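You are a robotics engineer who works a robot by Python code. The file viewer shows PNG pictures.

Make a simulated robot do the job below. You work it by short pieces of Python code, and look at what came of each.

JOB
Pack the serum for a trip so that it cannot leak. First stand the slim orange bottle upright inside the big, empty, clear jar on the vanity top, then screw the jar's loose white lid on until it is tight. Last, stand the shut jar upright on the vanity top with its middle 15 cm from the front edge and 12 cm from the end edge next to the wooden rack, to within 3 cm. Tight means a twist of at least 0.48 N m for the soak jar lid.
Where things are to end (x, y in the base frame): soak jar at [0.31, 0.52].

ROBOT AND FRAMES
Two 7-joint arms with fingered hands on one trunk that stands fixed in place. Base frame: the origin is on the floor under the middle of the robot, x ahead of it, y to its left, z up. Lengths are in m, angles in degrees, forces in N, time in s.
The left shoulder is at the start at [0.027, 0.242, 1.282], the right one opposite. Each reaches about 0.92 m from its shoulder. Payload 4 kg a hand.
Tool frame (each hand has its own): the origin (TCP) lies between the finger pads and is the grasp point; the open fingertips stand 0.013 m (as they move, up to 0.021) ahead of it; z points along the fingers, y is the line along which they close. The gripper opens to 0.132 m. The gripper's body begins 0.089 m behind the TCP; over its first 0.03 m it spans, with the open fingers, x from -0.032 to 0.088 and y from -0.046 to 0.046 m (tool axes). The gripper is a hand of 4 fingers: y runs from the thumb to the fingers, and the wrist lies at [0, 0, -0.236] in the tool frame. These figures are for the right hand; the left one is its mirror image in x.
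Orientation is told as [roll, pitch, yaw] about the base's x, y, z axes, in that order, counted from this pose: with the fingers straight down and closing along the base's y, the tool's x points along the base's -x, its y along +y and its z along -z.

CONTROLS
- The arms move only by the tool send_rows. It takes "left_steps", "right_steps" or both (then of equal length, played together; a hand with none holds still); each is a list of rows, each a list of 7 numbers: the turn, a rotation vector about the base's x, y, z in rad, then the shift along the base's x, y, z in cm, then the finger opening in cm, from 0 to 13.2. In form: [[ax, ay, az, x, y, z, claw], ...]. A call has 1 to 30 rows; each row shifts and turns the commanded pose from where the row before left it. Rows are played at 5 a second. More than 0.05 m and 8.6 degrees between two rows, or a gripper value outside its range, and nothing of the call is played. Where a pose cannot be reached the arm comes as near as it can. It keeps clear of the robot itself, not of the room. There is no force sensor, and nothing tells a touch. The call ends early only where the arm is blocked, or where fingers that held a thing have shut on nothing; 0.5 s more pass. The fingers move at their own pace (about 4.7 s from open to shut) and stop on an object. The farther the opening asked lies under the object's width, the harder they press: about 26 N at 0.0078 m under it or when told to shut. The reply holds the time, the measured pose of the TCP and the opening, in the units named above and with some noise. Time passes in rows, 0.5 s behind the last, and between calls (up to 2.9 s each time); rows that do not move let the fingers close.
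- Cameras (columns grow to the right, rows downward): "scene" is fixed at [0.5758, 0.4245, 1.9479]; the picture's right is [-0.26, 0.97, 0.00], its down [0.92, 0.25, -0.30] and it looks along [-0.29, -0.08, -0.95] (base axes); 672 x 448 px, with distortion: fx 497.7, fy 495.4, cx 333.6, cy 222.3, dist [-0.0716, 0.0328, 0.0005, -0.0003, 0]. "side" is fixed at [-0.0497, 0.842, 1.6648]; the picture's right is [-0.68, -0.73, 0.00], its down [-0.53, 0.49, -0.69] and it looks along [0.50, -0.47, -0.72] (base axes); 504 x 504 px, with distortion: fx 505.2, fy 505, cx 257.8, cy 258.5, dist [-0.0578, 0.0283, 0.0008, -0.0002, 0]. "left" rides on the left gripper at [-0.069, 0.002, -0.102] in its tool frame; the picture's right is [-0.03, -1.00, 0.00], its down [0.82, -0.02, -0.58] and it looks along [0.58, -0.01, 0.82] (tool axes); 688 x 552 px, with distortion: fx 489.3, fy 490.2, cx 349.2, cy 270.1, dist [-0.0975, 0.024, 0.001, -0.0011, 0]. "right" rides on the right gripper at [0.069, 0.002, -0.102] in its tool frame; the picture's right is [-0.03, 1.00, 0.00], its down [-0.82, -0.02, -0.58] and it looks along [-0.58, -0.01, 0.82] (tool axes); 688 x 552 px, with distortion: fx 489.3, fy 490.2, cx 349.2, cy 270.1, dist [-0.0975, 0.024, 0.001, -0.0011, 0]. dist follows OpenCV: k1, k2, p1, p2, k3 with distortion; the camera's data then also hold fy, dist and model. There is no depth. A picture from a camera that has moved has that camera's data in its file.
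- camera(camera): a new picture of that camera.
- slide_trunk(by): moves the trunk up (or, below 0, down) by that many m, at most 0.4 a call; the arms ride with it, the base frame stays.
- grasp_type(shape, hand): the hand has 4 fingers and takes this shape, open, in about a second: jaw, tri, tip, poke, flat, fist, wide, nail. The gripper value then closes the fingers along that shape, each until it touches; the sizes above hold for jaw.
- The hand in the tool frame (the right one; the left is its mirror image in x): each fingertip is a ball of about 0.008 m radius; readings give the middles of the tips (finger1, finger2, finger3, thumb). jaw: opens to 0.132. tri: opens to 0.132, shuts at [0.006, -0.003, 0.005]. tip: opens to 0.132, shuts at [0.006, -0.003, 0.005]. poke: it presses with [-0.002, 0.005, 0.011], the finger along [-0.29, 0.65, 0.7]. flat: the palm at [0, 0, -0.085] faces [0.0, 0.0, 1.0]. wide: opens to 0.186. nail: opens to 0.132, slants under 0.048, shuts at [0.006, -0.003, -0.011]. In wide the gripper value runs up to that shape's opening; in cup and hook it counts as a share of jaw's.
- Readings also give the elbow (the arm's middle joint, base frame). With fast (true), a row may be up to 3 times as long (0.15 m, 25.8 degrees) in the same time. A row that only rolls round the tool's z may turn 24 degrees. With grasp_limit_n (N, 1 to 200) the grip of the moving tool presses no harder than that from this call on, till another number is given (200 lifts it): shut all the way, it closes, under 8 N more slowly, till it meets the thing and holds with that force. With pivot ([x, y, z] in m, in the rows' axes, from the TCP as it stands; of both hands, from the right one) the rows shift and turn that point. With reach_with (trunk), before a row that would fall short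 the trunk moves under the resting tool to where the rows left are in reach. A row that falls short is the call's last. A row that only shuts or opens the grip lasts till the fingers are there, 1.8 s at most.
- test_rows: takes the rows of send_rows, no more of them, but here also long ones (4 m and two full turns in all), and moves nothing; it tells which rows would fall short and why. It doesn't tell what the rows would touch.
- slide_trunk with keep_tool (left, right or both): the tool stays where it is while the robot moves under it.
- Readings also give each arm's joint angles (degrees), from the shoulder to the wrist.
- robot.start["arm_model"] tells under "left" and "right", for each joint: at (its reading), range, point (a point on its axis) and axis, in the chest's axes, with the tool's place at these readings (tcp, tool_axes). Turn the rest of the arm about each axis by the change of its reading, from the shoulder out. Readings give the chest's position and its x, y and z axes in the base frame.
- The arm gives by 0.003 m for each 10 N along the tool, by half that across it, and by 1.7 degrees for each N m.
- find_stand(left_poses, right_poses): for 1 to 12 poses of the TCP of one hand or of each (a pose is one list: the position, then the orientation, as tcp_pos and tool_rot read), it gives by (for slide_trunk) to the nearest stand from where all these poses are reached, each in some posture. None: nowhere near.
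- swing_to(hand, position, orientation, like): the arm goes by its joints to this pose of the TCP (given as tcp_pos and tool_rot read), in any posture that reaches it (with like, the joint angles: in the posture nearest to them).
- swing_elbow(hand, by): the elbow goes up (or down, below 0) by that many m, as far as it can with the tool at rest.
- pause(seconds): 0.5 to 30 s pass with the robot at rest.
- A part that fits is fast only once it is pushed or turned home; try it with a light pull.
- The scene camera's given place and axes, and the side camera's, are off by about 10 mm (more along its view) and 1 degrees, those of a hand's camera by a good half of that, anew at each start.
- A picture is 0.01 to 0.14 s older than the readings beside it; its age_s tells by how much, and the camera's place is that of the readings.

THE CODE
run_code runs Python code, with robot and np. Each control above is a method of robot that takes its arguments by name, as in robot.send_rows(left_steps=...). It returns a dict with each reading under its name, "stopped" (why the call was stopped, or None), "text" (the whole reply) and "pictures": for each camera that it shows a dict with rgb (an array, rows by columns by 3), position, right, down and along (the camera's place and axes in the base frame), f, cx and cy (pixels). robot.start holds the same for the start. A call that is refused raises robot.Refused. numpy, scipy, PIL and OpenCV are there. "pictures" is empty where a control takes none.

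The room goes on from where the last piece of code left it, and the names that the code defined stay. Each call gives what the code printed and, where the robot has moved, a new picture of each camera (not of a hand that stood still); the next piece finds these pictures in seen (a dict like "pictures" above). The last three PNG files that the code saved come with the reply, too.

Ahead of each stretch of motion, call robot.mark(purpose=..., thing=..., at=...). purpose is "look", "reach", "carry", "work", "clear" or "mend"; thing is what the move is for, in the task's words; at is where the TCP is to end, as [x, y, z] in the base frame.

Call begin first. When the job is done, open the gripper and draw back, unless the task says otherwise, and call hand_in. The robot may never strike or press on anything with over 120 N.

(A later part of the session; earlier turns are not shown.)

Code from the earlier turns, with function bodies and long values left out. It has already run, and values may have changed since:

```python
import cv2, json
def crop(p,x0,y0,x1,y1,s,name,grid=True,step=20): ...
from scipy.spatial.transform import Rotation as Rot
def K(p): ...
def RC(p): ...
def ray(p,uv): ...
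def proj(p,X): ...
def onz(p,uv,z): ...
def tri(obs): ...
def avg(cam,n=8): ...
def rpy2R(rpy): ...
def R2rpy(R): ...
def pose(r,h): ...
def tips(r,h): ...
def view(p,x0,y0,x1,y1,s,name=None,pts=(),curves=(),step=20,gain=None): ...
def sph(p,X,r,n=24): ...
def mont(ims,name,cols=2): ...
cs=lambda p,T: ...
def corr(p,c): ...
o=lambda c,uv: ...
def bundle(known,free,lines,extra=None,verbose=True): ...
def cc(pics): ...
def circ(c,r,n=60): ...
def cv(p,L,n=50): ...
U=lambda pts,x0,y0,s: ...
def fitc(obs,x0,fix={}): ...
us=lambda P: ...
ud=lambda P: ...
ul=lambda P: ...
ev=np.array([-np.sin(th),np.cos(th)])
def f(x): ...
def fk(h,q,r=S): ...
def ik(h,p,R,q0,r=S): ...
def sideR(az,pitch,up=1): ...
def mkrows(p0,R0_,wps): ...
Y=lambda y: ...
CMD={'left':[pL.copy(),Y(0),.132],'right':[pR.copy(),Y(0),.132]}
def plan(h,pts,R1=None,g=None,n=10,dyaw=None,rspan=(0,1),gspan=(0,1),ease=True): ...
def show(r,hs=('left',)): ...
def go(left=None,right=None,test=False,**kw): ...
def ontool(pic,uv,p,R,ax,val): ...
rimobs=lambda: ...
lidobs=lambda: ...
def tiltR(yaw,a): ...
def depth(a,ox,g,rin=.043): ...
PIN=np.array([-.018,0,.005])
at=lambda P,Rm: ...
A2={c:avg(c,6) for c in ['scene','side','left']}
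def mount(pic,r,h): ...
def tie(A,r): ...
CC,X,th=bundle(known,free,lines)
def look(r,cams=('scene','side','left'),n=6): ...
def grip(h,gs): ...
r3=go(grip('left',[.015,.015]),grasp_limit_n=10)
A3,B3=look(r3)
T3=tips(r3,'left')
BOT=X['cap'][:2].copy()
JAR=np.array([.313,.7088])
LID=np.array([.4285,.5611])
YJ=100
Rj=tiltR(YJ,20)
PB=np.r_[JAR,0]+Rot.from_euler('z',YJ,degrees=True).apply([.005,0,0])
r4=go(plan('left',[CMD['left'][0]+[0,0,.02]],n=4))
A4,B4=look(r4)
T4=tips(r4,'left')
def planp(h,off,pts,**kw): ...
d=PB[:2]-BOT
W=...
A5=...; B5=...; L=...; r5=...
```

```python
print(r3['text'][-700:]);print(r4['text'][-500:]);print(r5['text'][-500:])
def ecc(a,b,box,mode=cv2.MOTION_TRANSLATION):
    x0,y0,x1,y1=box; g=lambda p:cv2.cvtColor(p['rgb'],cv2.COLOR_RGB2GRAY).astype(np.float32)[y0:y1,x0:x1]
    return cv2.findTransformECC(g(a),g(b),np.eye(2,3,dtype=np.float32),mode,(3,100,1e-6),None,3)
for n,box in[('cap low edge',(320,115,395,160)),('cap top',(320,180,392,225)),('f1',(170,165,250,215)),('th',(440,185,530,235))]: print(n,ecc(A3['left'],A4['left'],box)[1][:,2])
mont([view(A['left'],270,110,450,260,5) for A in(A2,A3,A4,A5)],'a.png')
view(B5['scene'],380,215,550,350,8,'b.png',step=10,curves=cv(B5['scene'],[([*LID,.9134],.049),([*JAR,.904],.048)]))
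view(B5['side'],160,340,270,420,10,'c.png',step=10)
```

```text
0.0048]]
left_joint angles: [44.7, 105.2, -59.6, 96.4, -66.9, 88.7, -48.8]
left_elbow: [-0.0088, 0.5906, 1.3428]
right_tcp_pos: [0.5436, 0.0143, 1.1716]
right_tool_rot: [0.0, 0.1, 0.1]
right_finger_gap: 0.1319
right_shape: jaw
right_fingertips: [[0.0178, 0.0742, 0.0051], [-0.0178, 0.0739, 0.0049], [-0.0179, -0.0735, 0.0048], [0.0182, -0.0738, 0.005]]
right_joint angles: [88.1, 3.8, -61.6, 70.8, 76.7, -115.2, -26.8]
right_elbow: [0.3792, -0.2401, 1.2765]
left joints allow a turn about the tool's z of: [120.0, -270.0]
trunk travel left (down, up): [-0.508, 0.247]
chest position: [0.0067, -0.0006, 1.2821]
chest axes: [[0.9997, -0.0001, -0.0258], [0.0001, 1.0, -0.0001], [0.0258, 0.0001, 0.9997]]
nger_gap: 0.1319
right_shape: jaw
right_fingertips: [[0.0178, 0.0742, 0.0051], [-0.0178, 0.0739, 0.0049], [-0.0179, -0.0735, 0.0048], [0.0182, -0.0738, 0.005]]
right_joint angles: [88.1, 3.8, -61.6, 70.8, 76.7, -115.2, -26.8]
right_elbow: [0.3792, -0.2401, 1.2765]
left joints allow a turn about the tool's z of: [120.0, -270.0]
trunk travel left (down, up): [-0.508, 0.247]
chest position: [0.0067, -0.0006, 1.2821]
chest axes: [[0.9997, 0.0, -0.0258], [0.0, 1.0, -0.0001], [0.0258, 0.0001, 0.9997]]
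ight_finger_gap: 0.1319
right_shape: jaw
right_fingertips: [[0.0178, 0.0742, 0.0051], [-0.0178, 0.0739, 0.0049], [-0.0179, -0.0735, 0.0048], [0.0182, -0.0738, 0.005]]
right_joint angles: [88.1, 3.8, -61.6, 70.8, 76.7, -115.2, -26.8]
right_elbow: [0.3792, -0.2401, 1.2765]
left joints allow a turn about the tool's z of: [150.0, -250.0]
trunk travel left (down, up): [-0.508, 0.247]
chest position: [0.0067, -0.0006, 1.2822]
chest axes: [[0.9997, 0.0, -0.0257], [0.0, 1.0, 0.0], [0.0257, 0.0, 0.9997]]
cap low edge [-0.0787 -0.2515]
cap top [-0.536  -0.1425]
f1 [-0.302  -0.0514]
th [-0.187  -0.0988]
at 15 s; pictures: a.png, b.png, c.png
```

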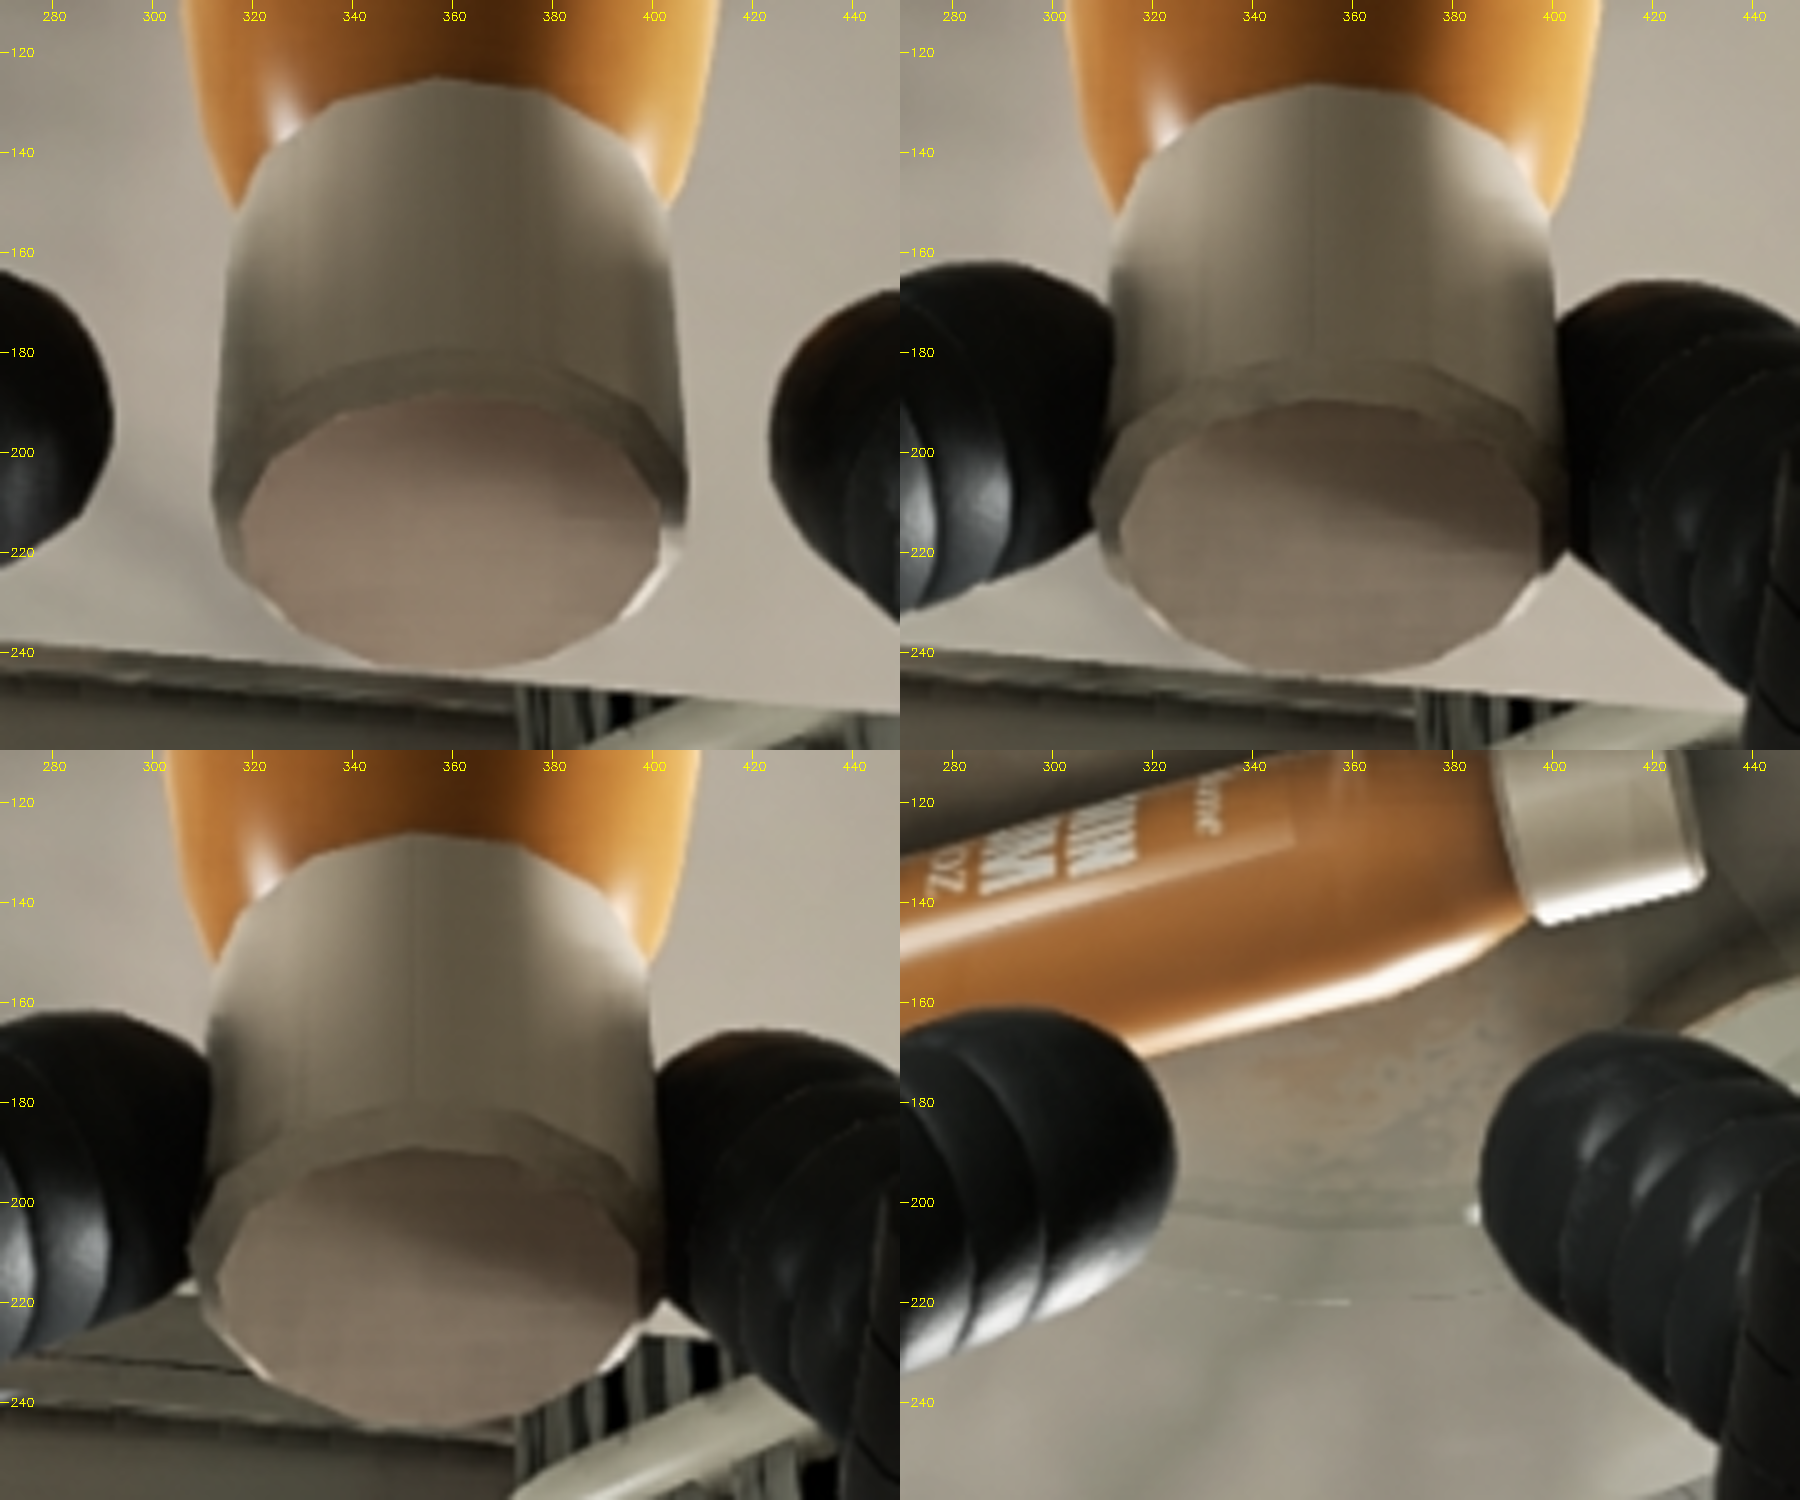

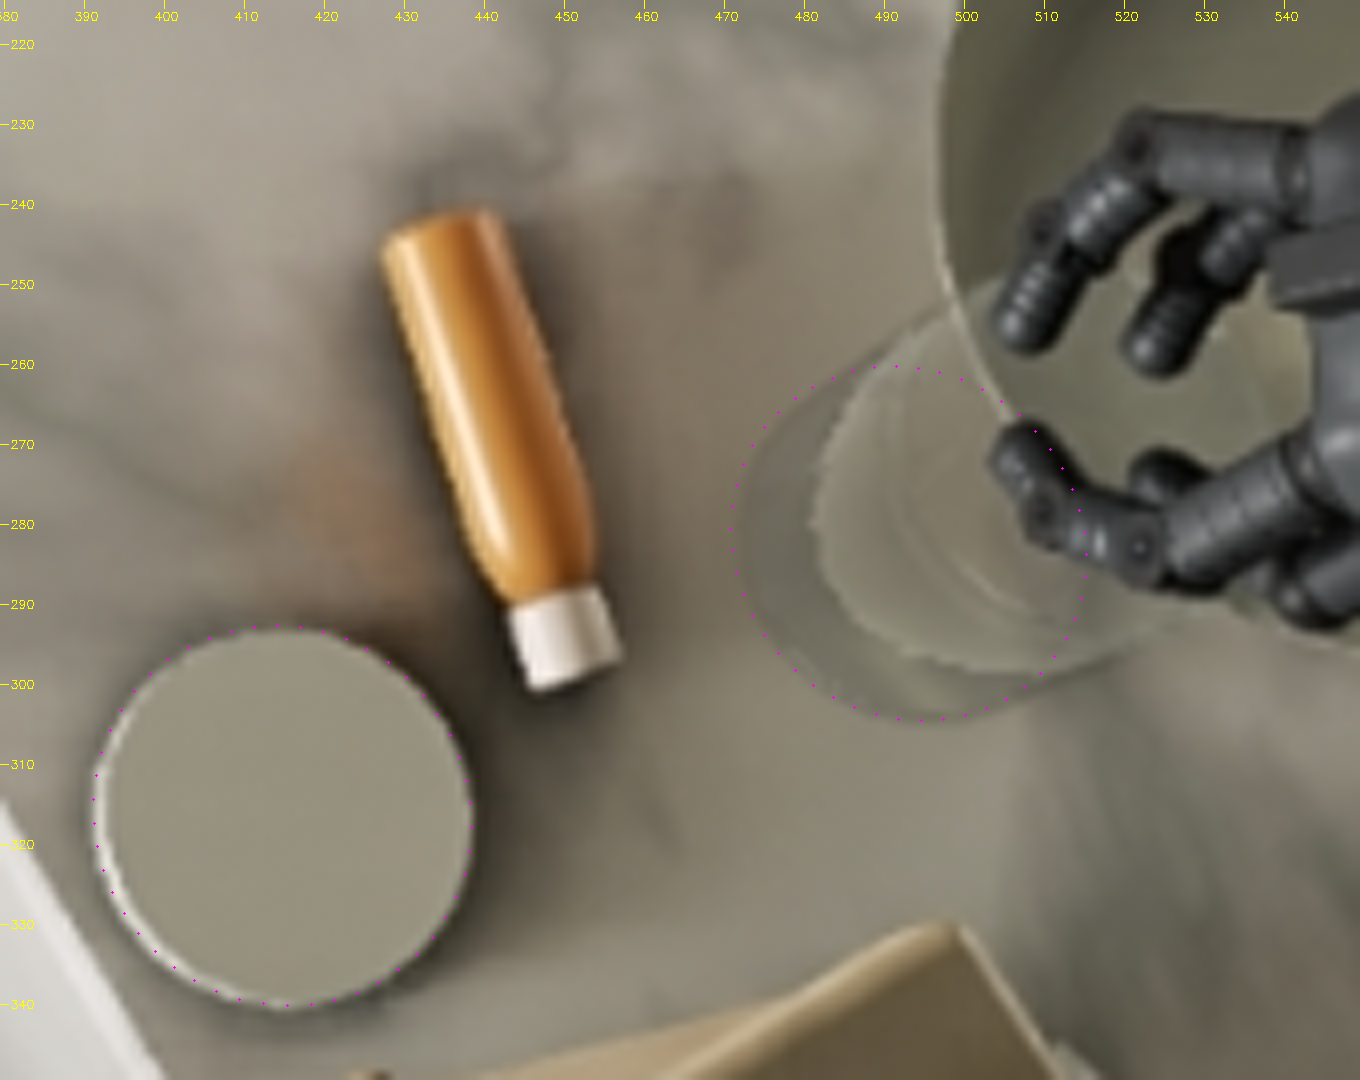

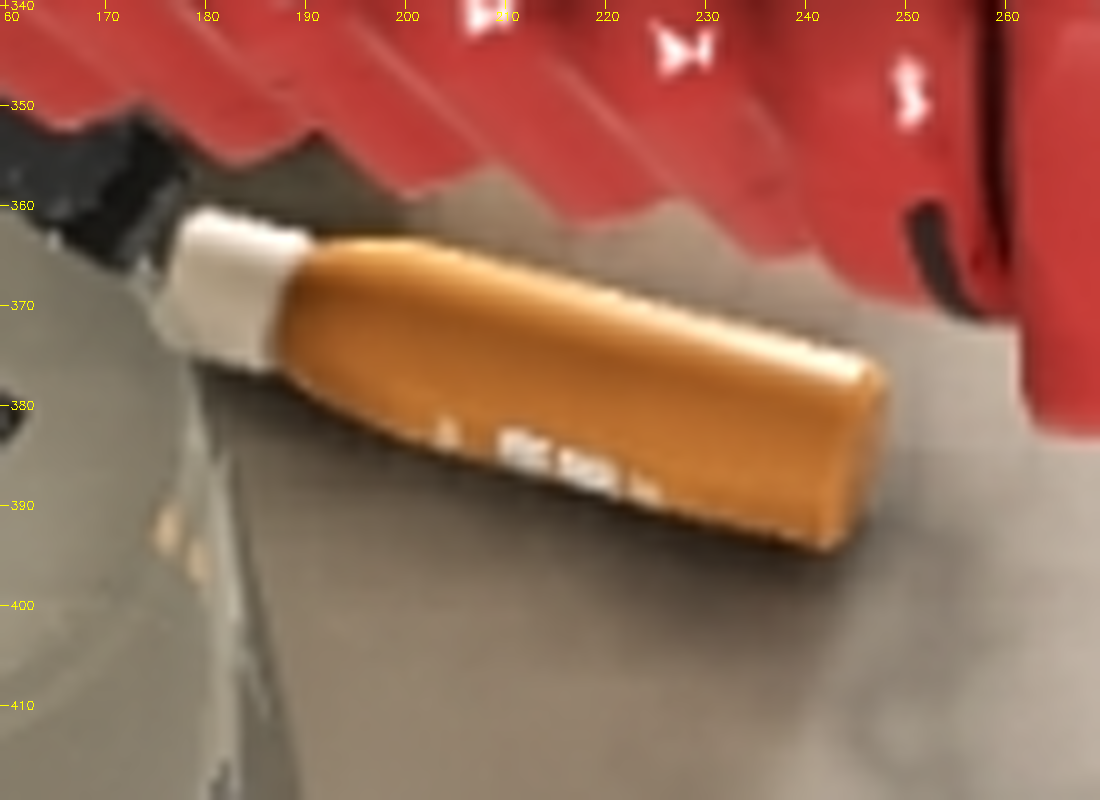

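```python
print('cap end',tri([(B5['scene'],U((577,673),380,215,8)),(B5['left'],U((978,352),100,0,3)),(B5['side'],U((180,275),160,340,10))]))
print('bottom',tri([(B5['scene'],U((438,232),380,215,8)),(B5['side'],U((850,455),160,340,10))]))
Bc=onz(B5['scene'],U((577,673),380,215,8),.918);Bb=onz(B5['scene'],U((438,232),380,215,8),.918);print(Bc,Bb,np.linalg.norm(Bc-Bb),np.degrees(np.arctan2(*(Bc-Bb)[1::-1])))
l5=(B5['left'],U([(322,250),(330,360),(385,455),(680,652),(765,661),(840,657),(1130,525),(1195,420),(1225,310)],100,0,3))
print('rim',fitc(rimobs()+[l5,l5],[.317,.706,1.03,.046]))
WS=np.array([.290,.416]); Rr=sideR(80,15,-1)
piv=np.r_[WS,.974]; pr=piv+Rr[:,2]*.001
for maz,tilt,lift in[(-10,60,(0,0,.03)),(0,60,(0,0,.03)),(10,60,(0.01,-.01,.035))]:
    m=np.array([np.cos(np.radians(maz)),np.sin(np.radians(maz)),0]); Q=Rot.from_rotvec(np.cross([0,0,1],m)*np.radians(tilt)).as_matrix()
    pv=piv+lift; ax=Q[:,2]; dn=Q@m
    Rl=tiltR(maz,-(90-tilt)); pl=pv+ax*(.0646+.031)+dn*(.025-.005)
    print(maz,pl,Rl[:,2],dn)
    RW=[(CMD['right'][0],CMD['right'][1]),(pr-Rr[:,2]*.12,Rr),(pr,Rr),(pr,Rr),(pv,Q@Rr),(pv,Q@Rr),(pv,Q@Rr),(pv,Q@Rr),(pr+lift,Rr),(pr,Rr),(pr,Rr),(pr,Rr),(pr,Rr)]
    LW=[([*JAR,1.02],Y(90)),([*WS,1.06],Y(60)),([*WS,1.02],Y(60)),([*WS,1.07],Y(60)),([.355,.617,.92],Y(30)),(pl+ax*.085,Rl),(pl,Rl),(pl+ax*.02-dn*.05,Rl),([.41,.5,1.05],Y(70)),([*LID,.915],Y(130)),([*WS,1.07],Y(200)),([*WS,1.04],Y(60)),([*WS,1.04],Y(-80))]
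    for n in(10,13):
        try: print(robot.test_rows(left_steps=mkrows(*CMD['left'][:2],[(p,R,.1) for p,R in LW[:n]]),right_steps=mkrows(*CMD['right'][:2],[(p,R,.132) for p,R in RW[:n]]))['text'])
        except Exception as e: print(e)
```

```text
cap end (array([0.3736, 0.6269, 0.9175]), [array([-0.1,  0. ]), array([-0.7, -0.2]), array([-0.2, -0.1])])
bottom (array([0.267 , 0.5667, 0.919 ]), [array([0., 0.]), array([ 0., -0.])])
[0.3737 0.627  0.918 ] [0.2667 0.5668 0.918 ] 0.12277398164957053 29.36324385646788
rim (array([0.3138, 0.7086, 1.0394, 0.0456]), array([ 0.8,  1.1,  1.6, -0.2, -0.6,  0.4,  1.2,  1. , -0.1, -0.1, -1.1, -0.6, -1.7,  0.1,  1.3,  1.1,  0.4,  0.4,  0.8,  0.2, -0.7, -2. , -2.2, -2.3, -0.7,
       -0.7, -2.2,  0.1,  0.4,  0.5,  1.1, -0. , -0. , -0.7, -0.7, -2.2,  0.1,  0.4,  0.5,  1.1, -0. , -0. ]))
-10 [0.3814 0.3999 1.0345] [ 0.4924 -0.0868 -0.866 ] [ 0.4924 -0.0868 -0.866 ]
every row is in reach
left fingertips at the last pose, as now bent (base frame): [[0.404, 0.565, 0.909], [0.428, 0.538, 0.91], [0.451, 0.557, 0.91], [0.428, 0.586, 0.91]]
right fingertips at the last pose, as now bent (base frame): [[0.216, 0.43, 0.956], [0.218, 0.439, 0.991], [0.364, 0.413, 0.991], [0.362, 0.404, 0.956]]
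every row is in reach
left fingertips at the last pose, as now bent (base frame): [[0.308, 0.402, 1.034], [0.301, 0.437, 1.035], [0.271, 0.432, 1.035], [0.277, 0.396, 1.035]]
right fingertips at the last pose, as now bent (base frame): [[0.216, 0.43, 0.956], [0.218, 0.439, 0.991], [0.364, 0.413, 0.991], [0.362, 0.404, 0.956]]
0 [0.3828 0.416  1.0345] [ 0.5    0.    -0.866] [ 0.5    0.    -0.866]
every row is in reach
left fingertips at the last pose, as now bent (base frame): [[0.404, 0.565, 0.909], [0.428, 0.538, 0.91], [0.451, 0.557, 0.91], [0.428, 0.586, 0.91]]
right fingertips at the last pose, as now bent (base frame): [[0.216, 0.43, 0.956], [0.218, 0.439, 0.991], [0.364, 0.413, 0.991], [0.362, 0.404, 0.956]]
every row is in reach
left fingertips at the last pose, as now bent (base frame): [[0.308, 0.402, 1.034], [0.301, 0.437, 1.035], [0.271, 0.432, 1.035], [0.276, 0.396, 1.035]]
right fingertips at the last pose, as now bent (base frame): [[0.216, 0.43, 0.956], [0.218, 0.439, 0.991], [0.364, 0.413, 0.991], [0.362, 0.404, 0.956]]
10 [0.3914 0.4221 1.0395] [ 0.4924  0.0868 -0.866 ] [ 0.4924  0.0868 -0.866 ]
every row is in reach
left fingertips at the last pose, as now bent (base frame): [[0.404, 0.565, 0.909], [0.428, 0.538, 0.91], [0.451, 0.557, 0.91], [0.428, 0.586, 0.91]]
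right fingertips at the last pose, as now bent (base frame): [[0.216, 0.43, 0.956], [0.218, 0.439, 0.991], [0.364, 0.413, 0.991], [0.362, 0.404, 0.956]]
every row is in reach
left fingertips at the last pose, as now bent (base frame): [[0.308, 0.402, 1.034], [0.301, 0.437, 1.035], [0.271, 0.432, 1.035], [0.277, 0.396, 1.035]]
right fingertips at the last pose, as now bent (base frame): [[0.216, 0.43, 0.956], [0.218, 0.439, 0.991], [0.364, 0.413, 0.991], [0.362, 0.404, 0.956]]
at 15 s; pictures: scene, side
```

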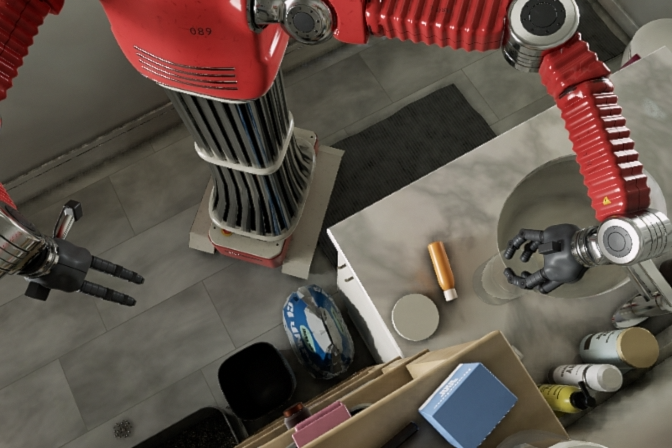

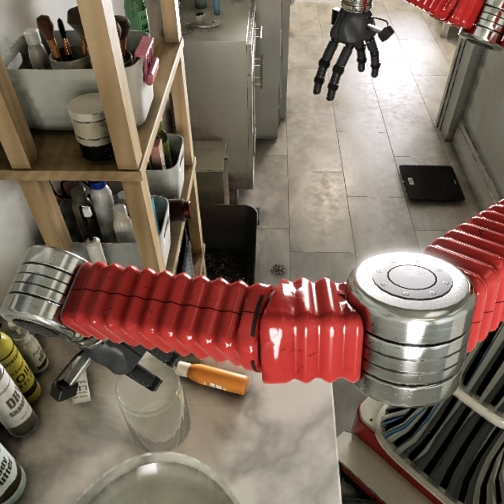

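```python
def tj(maz,tilt,lift,Rr=Rr):
    m=np.array([np.cos(np.radians(maz)),np.sin(np.radians(maz)),0]); Q=Rot.from_rotvec(np.cross([0,0,1],m)*np.radians(tilt)).as_matrix()
    pv=piv+lift; ax=Q[:,2]; dn=Q@m
    Rl=tiltR(maz,-(90-tilt)); pl=pv+ax*(.0646+.031)+dn*(.025-.005)
    RW=[(CMD['right'][0],CMD['right'][1]),(pr-Rr[:,2]*.12,Rr),(pr,Rr),(pr,Rr),(pv,Q@Rr),(pv,Q@Rr),(pv,Q@Rr),(pv,Q@Rr),(pr+[0,0,.01],Rr),(pr,Rr)]
    LW=[([*JAR,1.02],Y(90)),([*WS,1.06],Y(60)),([*WS,1.02],Y(60)),([*WS,1.07],Y(60)),([.355,.617,.92],Y(30)),(pl+ax*.085,Rl),(pl,Rl),(pl+ax*.02-dn*.05,Rl),([.41,.5,1.05],Y(70)),([*LID,.915],Y(130))]
    t=robot.test_rows(left_steps=mkrows(*CMD['left'][:2],[(p,R,.1) for p,R in LW]),right_steps=mkrows(*CMD['right'][:2],[(p,R,.132) for p,R in RW]))['text']
    print(maz,tilt,lift,'edge',round((pl[:2]-X['corner'][:2])@ev,3),t.split('\n')[0][:230])
for maz in(20,30,40):
    for lift in[(0,0,.03),(0,-.012,.03),(0,-.025,.03)]: tj(maz,60,np.array(lift))
```

```text
20 60 [0.   0.   0.03] edge 0.019 every row is in reach
20 60 [ 0.    -0.012  0.03 ] edge 0.01 every row is in reach
20 60 [ 0.    -0.025  0.03 ] edge 0.001 left hand would fall short: row 8 (row 8: joint 4 at its end (1 is at the shoulder); short by 0.01 m and 0.0 degrees; another posture of the arm reaches the last pose; with reach_with the robot looks for a place from which the row
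30 60 [0.   0.   0.03] edge 0.034 right hand would fall short: row 5, 6, 7, 8, 9 (row 5: the arm would meet the robot's body; short by 0.008 m and 17.0 degrees; another posture of the arm reaches the last pose; with reach_with the robot looks for a place from whic
30 60 [ 0.    -0.012  0.03 ] edge 0.025 right hand would fall short: row 5, 6, 7, 8 (row 5: the arm would meet the robot's body; short by 0.003 m and 6.0 degrees; another posture of the arm reaches the last pose; with reach_with the robot looks for a place from which th
30 60 [ 0.    -0.025  0.03 ] edge 0.016 left hand would fall short: row 8 (row 8: joint 4 at its end (1 is at the shoulder); short by 0.01 m and 0.0 degrees; another posture of the arm reaches the last pose; with reach_with the robot looks for a place from which the row
40 60 [0.   0.   0.03] edge 0.05 right hand would fall short: row 5, 6, 7, 8, 9 (row 5: the arm would meet the robot's body; short by 0.014 m and 28.0 degrees; another posture of the arm reaches the last pose; with reach_with the robot looks for a place from whic
40 60 [ 0.    -0.012  0.03 ] edge 0.041 right hand would fall short: row 5, 6, 7, 8, 9 (row 5: the arm would meet the robot's body; short by 0.012 m and 21.0 degrees; another posture of the arm reaches the last pose; with reach_with the robot looks for a place from whic
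40 60 [ 0.    -0.025  0.03 ] edge 0.032 left hand would fall short: row 8 (row 8: joint 4 at its end (1 is at the shoulder); short by 0.009 m and 0.0 degrees; another posture of the arm reaches the last pose; with reach_with the robot looks for a place from which the ro
at 15 s; pictures: scene, side
```

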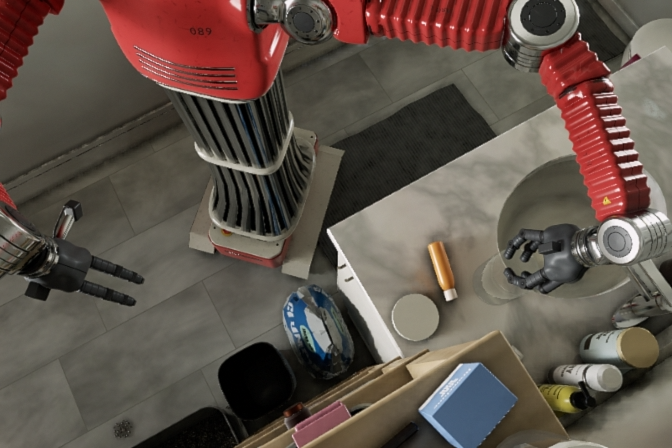

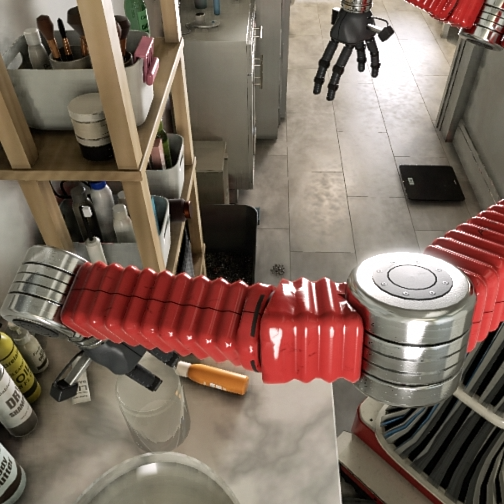

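```python
JAR=np.array([.3136,.7088])
robot.mark(purpose='reach',thing='clear jar',at=[*JAR.tolist(),1.018])
r=robot.grasp_type(shape='jaw',hand='left'); CMD['left'][2]=.132; show(r)
if r['left_finger_gap']>.125:
    W=plan('left',[[*JAR,1.06],[*JAR,1.018]],R1=Y(95),rspan=(0,.6),g=.118,gspan=(.5,1),n=9)
    r6=go(W)
    A6,B6=look(r6); T6=tips(r6,'left')
    L=[([*JAR,1.039],.0456),([*JAR,.903],.048)]
    view(B6['left'],0,0,688,552,2,'a.png',curves=cv(B6['left'],L,60)+cs(B6['left'],T6),step=50)
```

```text
t 16.1 stopped None
left [0.3152 0.6981 1.0852] [0.1, 20.1, 100.1] gap 0.1208 | err mm [ 0.4 -0.7 -0.7] deg [-0.11  0.08  0.07]
  tips [[-0.0176, 0.0718, 0.0063], [0.0172, 0.0717, 0.0054], [0.0173, -0.0723, 0.0062], [-0.0182, -0.0722, 0.006]] 
  q [20.0, 101.9, -32.4, 66.5, -55.4, 89.8, -21.0] elbow [0.0308, 0.5908, 1.3432] chest [0.0067, -0.0006, 1.2822]
at 16 s; pictures: scene, left, side
```

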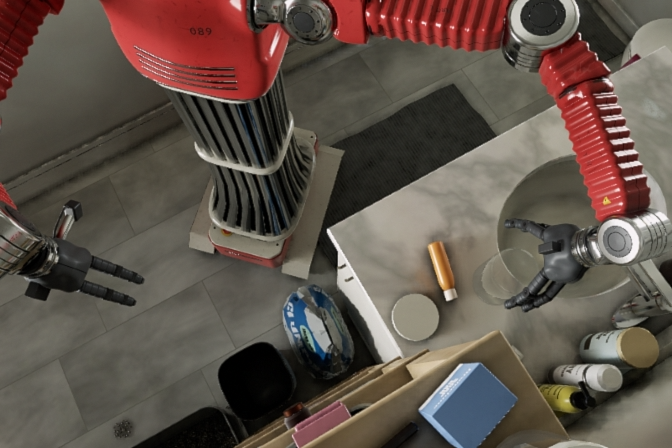

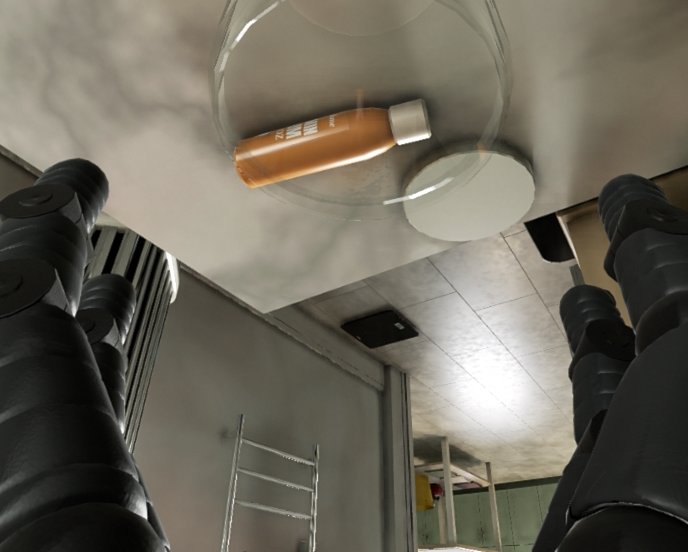

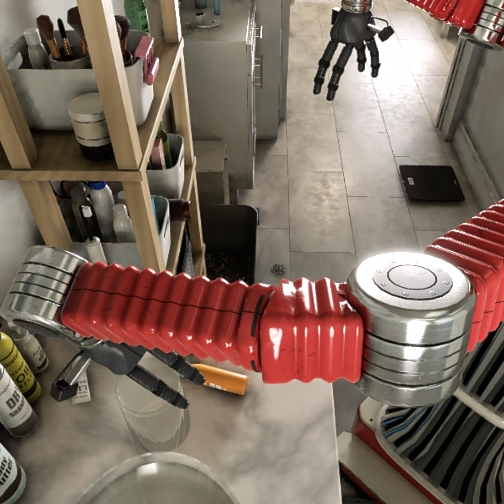

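```python
r5b=r; A5b,B5b=look(r5b)
W=plan('left',[[*JAR,1.06],[*JAR,1.018]],R1=Y(95),rspan=(0,.6),g=.118,gspan=(.5,1),n=9)
r6=go(W)
A6,B6=look(r6); T6=tips(r6,'left')
L=[([*JAR,1.039],.0456),([*JAR,.903],.048)]
view(B6['left'],0,0,688,552,2,'a.png',curves=cv(B6['left'],L,60)+cs(B6['left'],T6),step=50)
view(B5b['left'],190,60,560,330,4,'b.png',curves=cv(B5b['left'],L+[([*LID,.9134],.049),([*LID,.9015],.049)],60),pts=[proj(B5b['left'],X['corner'])])
```

```text
t 18.6 stopped None
left [0.3128 0.7107 1.0173] [0.1, 0.2, 95.0] gap 0.1211 | err mm [-0.8  1.9 -0.7] deg [-0.21  0.08 -0.  ]
  tips [[-0.0184, 0.0644, 0.0071], [0.0177, 0.0657, 0.0068], [0.0183, -0.0644, 0.007], [-0.0179, -0.0656, 0.0055]] 
  q [16.5, 106.2, -40.2, 83.3, -70.0, 68.6, -13.3] elbow [0.0334, 0.5878, 1.3671] chest [0.0067, -0.0006, 1.2822]
at 19 s; pictures: scene, left, side, a.png, b.png
```

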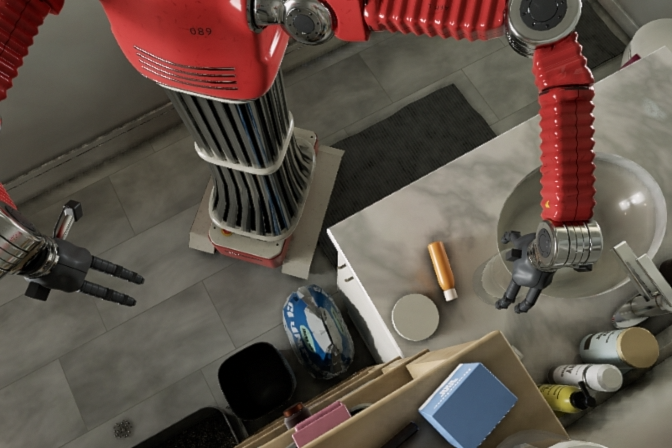

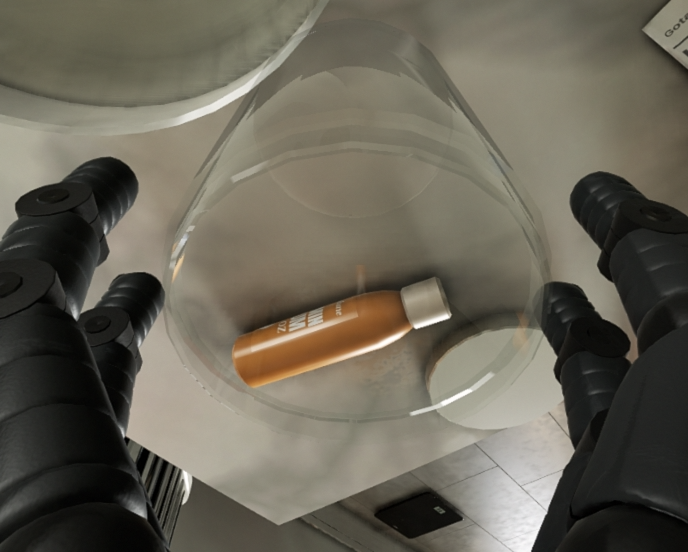

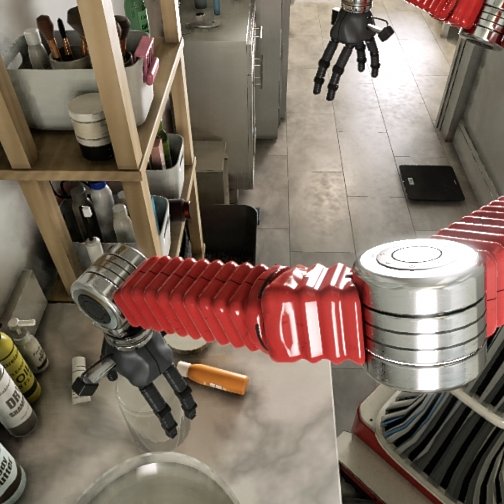

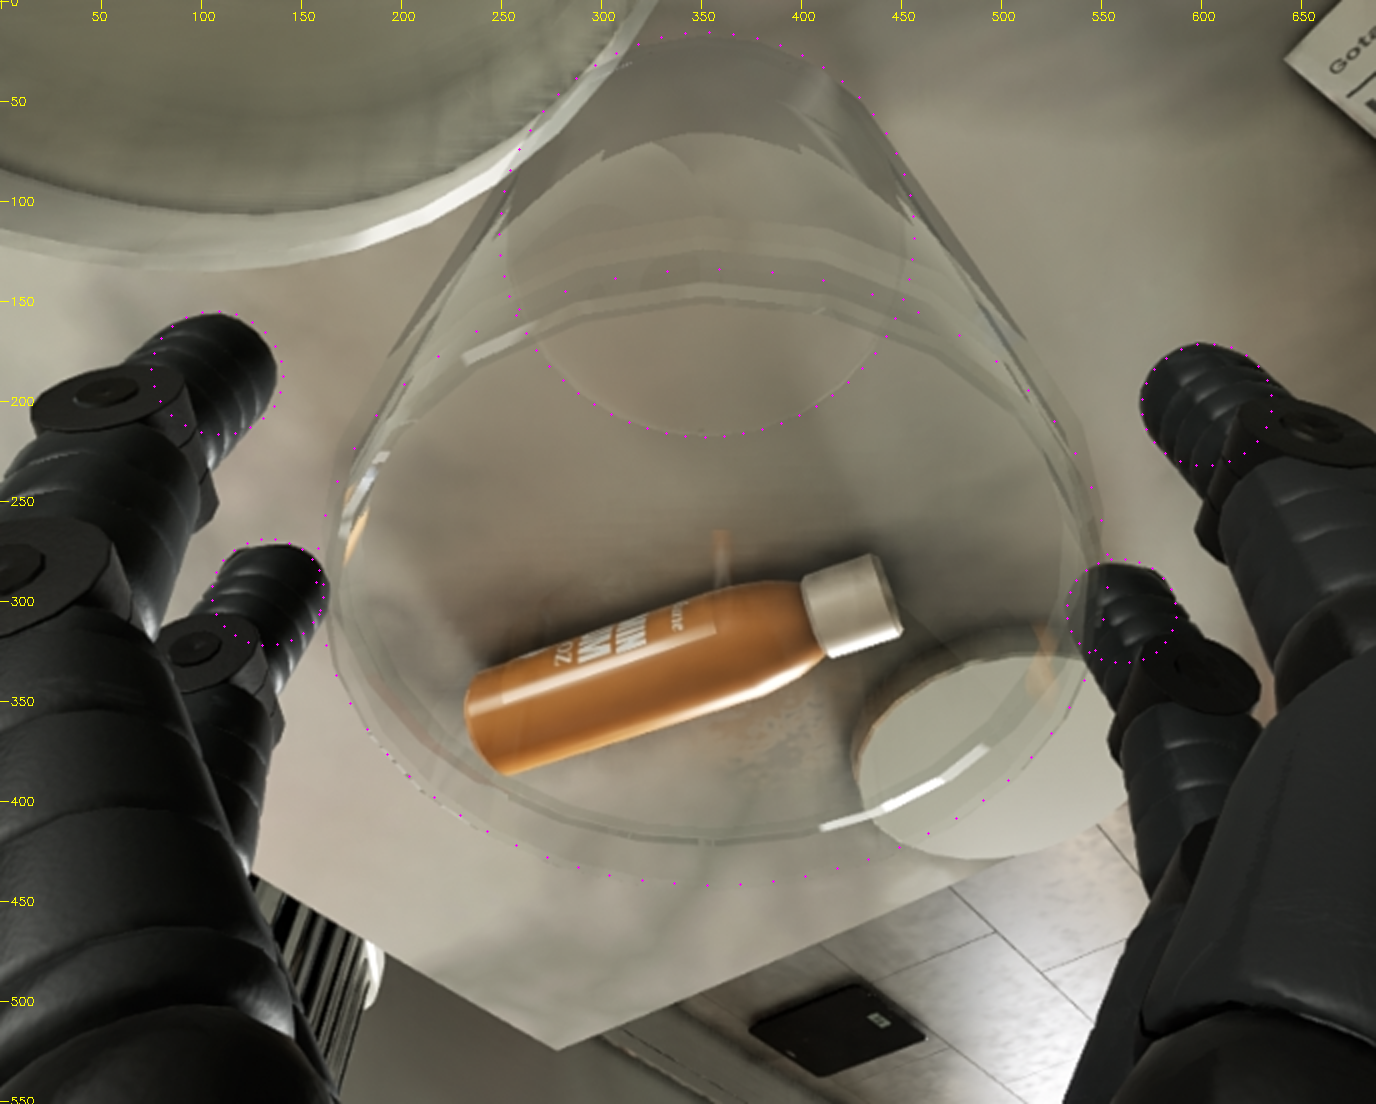

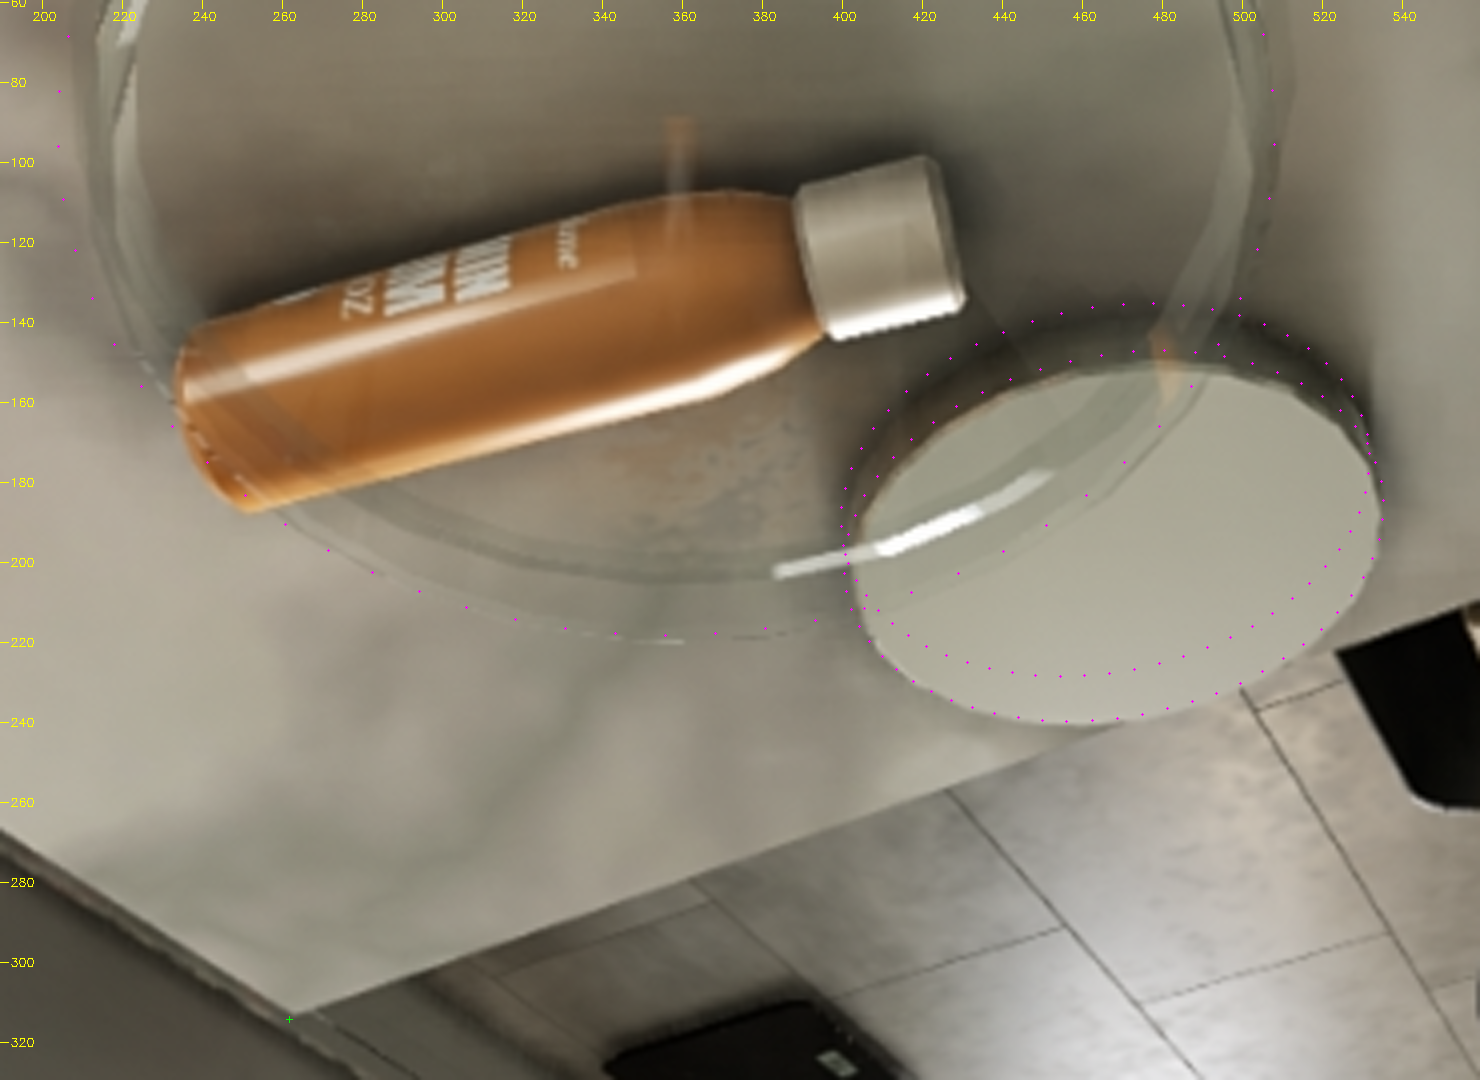

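```python
r7=go(grip('left',[0]),grasp_limit_n=20)
A7,B7=look(r7,n=4)
print(r7['text'].split('left_elbow')[0][:300])
```

```text
t 21.0 stopped None
left [0.3126 0.7106 1.0168] [0.1, 0.2, 95.1] gap 0.0796 | err mm [-1.   1.8 -1.2] deg [-0.21  0.08  0.1 ]
  tips [[-0.0175, 0.0467, 0.0041], [0.0182, 0.0473, 0.0049], [0.0187, -0.0504, 0.0058], [-0.0189, -0.0477, 0.0044]] 
  q [16.5, 106.3, -40.3, 83.4, -70.0, 68.4, -13.3] elbow [0.0283, 0.5877, 1.3648] chest [0.0068, -0.0005, 1.2821]
time: 21.0
left_tcp_pos: [0.3126, 0.7106, 1.0168]
left_tool_rot: [0.1, 0.2, 95.1]
left_finger_gap: 0.0796
left_shape: jaw
left_fingertips: [[-0.0175, 0.0467, 0.0041], [0.0182, 0.0473, 0.0049], [0.0187, -0.0504, 0.0058], [-0.0189, -0.0477, 0.0044]]
left_joint angles: [16.5, 106.3, -40.3, 83.4, -70.0,
at 21 s; pictures: scene, left, side
```

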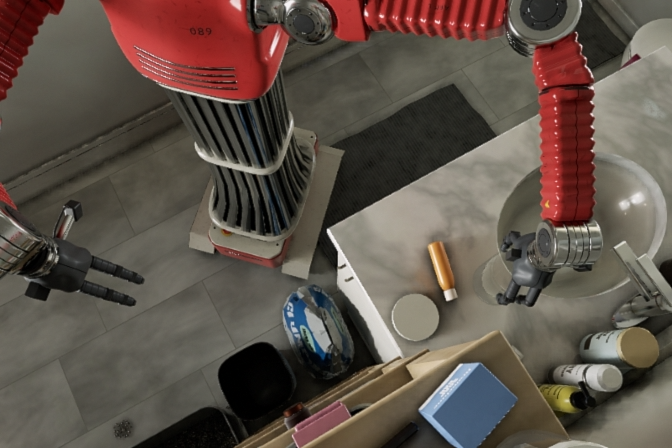

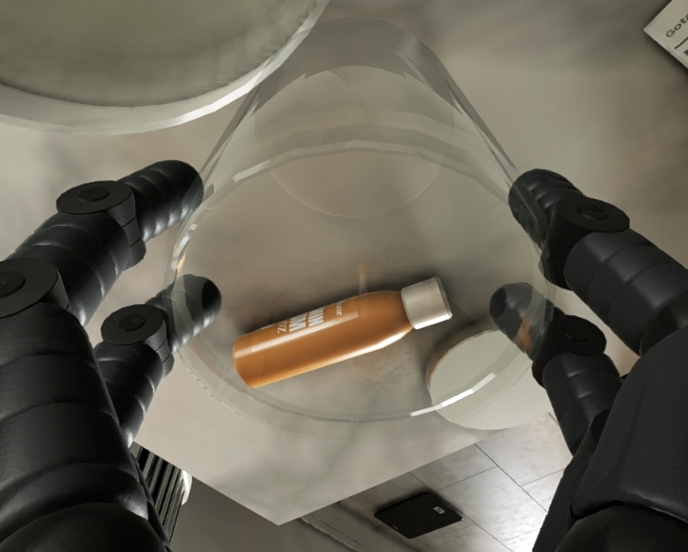

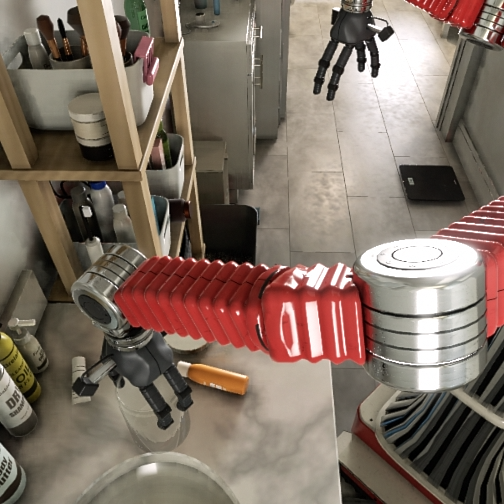

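```python
robot.mark(purpose='carry',thing='clear jar',at=[*WS.tolist(),1.018])
p0=CMD['left'][0].copy()
r8=go(plan('left',[p0+[0.001,-.002,.025],p0+[0,-.02,.052]],n=8))
A8,B8=look(r8,n=4)
mont([view(A7['left'],130,0,590,450,2,gain=(50,190),step=50),view(A8['left'],130,0,590,450,2,gain=(50,190),step=50)],'a.png')
```

```text
t 22.8 stopped None
left [0.311  0.6888 1.0692] [0.1, 0.1, 95.1] gap 0.0791 | err mm [-2.6  0.  -0.8] deg [-0.11  0.09  0.1 ]
  tips [[-0.0175, 0.0467, 0.0041], [0.0182, 0.0473, 0.0049], [0.0187, -0.0504, 0.0058], [-0.0189, -0.0477, 0.0044]] 
  q [18.6, 111.8, -38.5, 88.5, -67.4, 71.8, -10.6] elbow [0.0155, 0.5786, 1.3979] chest [0.0068, -0.0004, 1.2821]
at 23 s; pictures: scene, left, side, a.png
```

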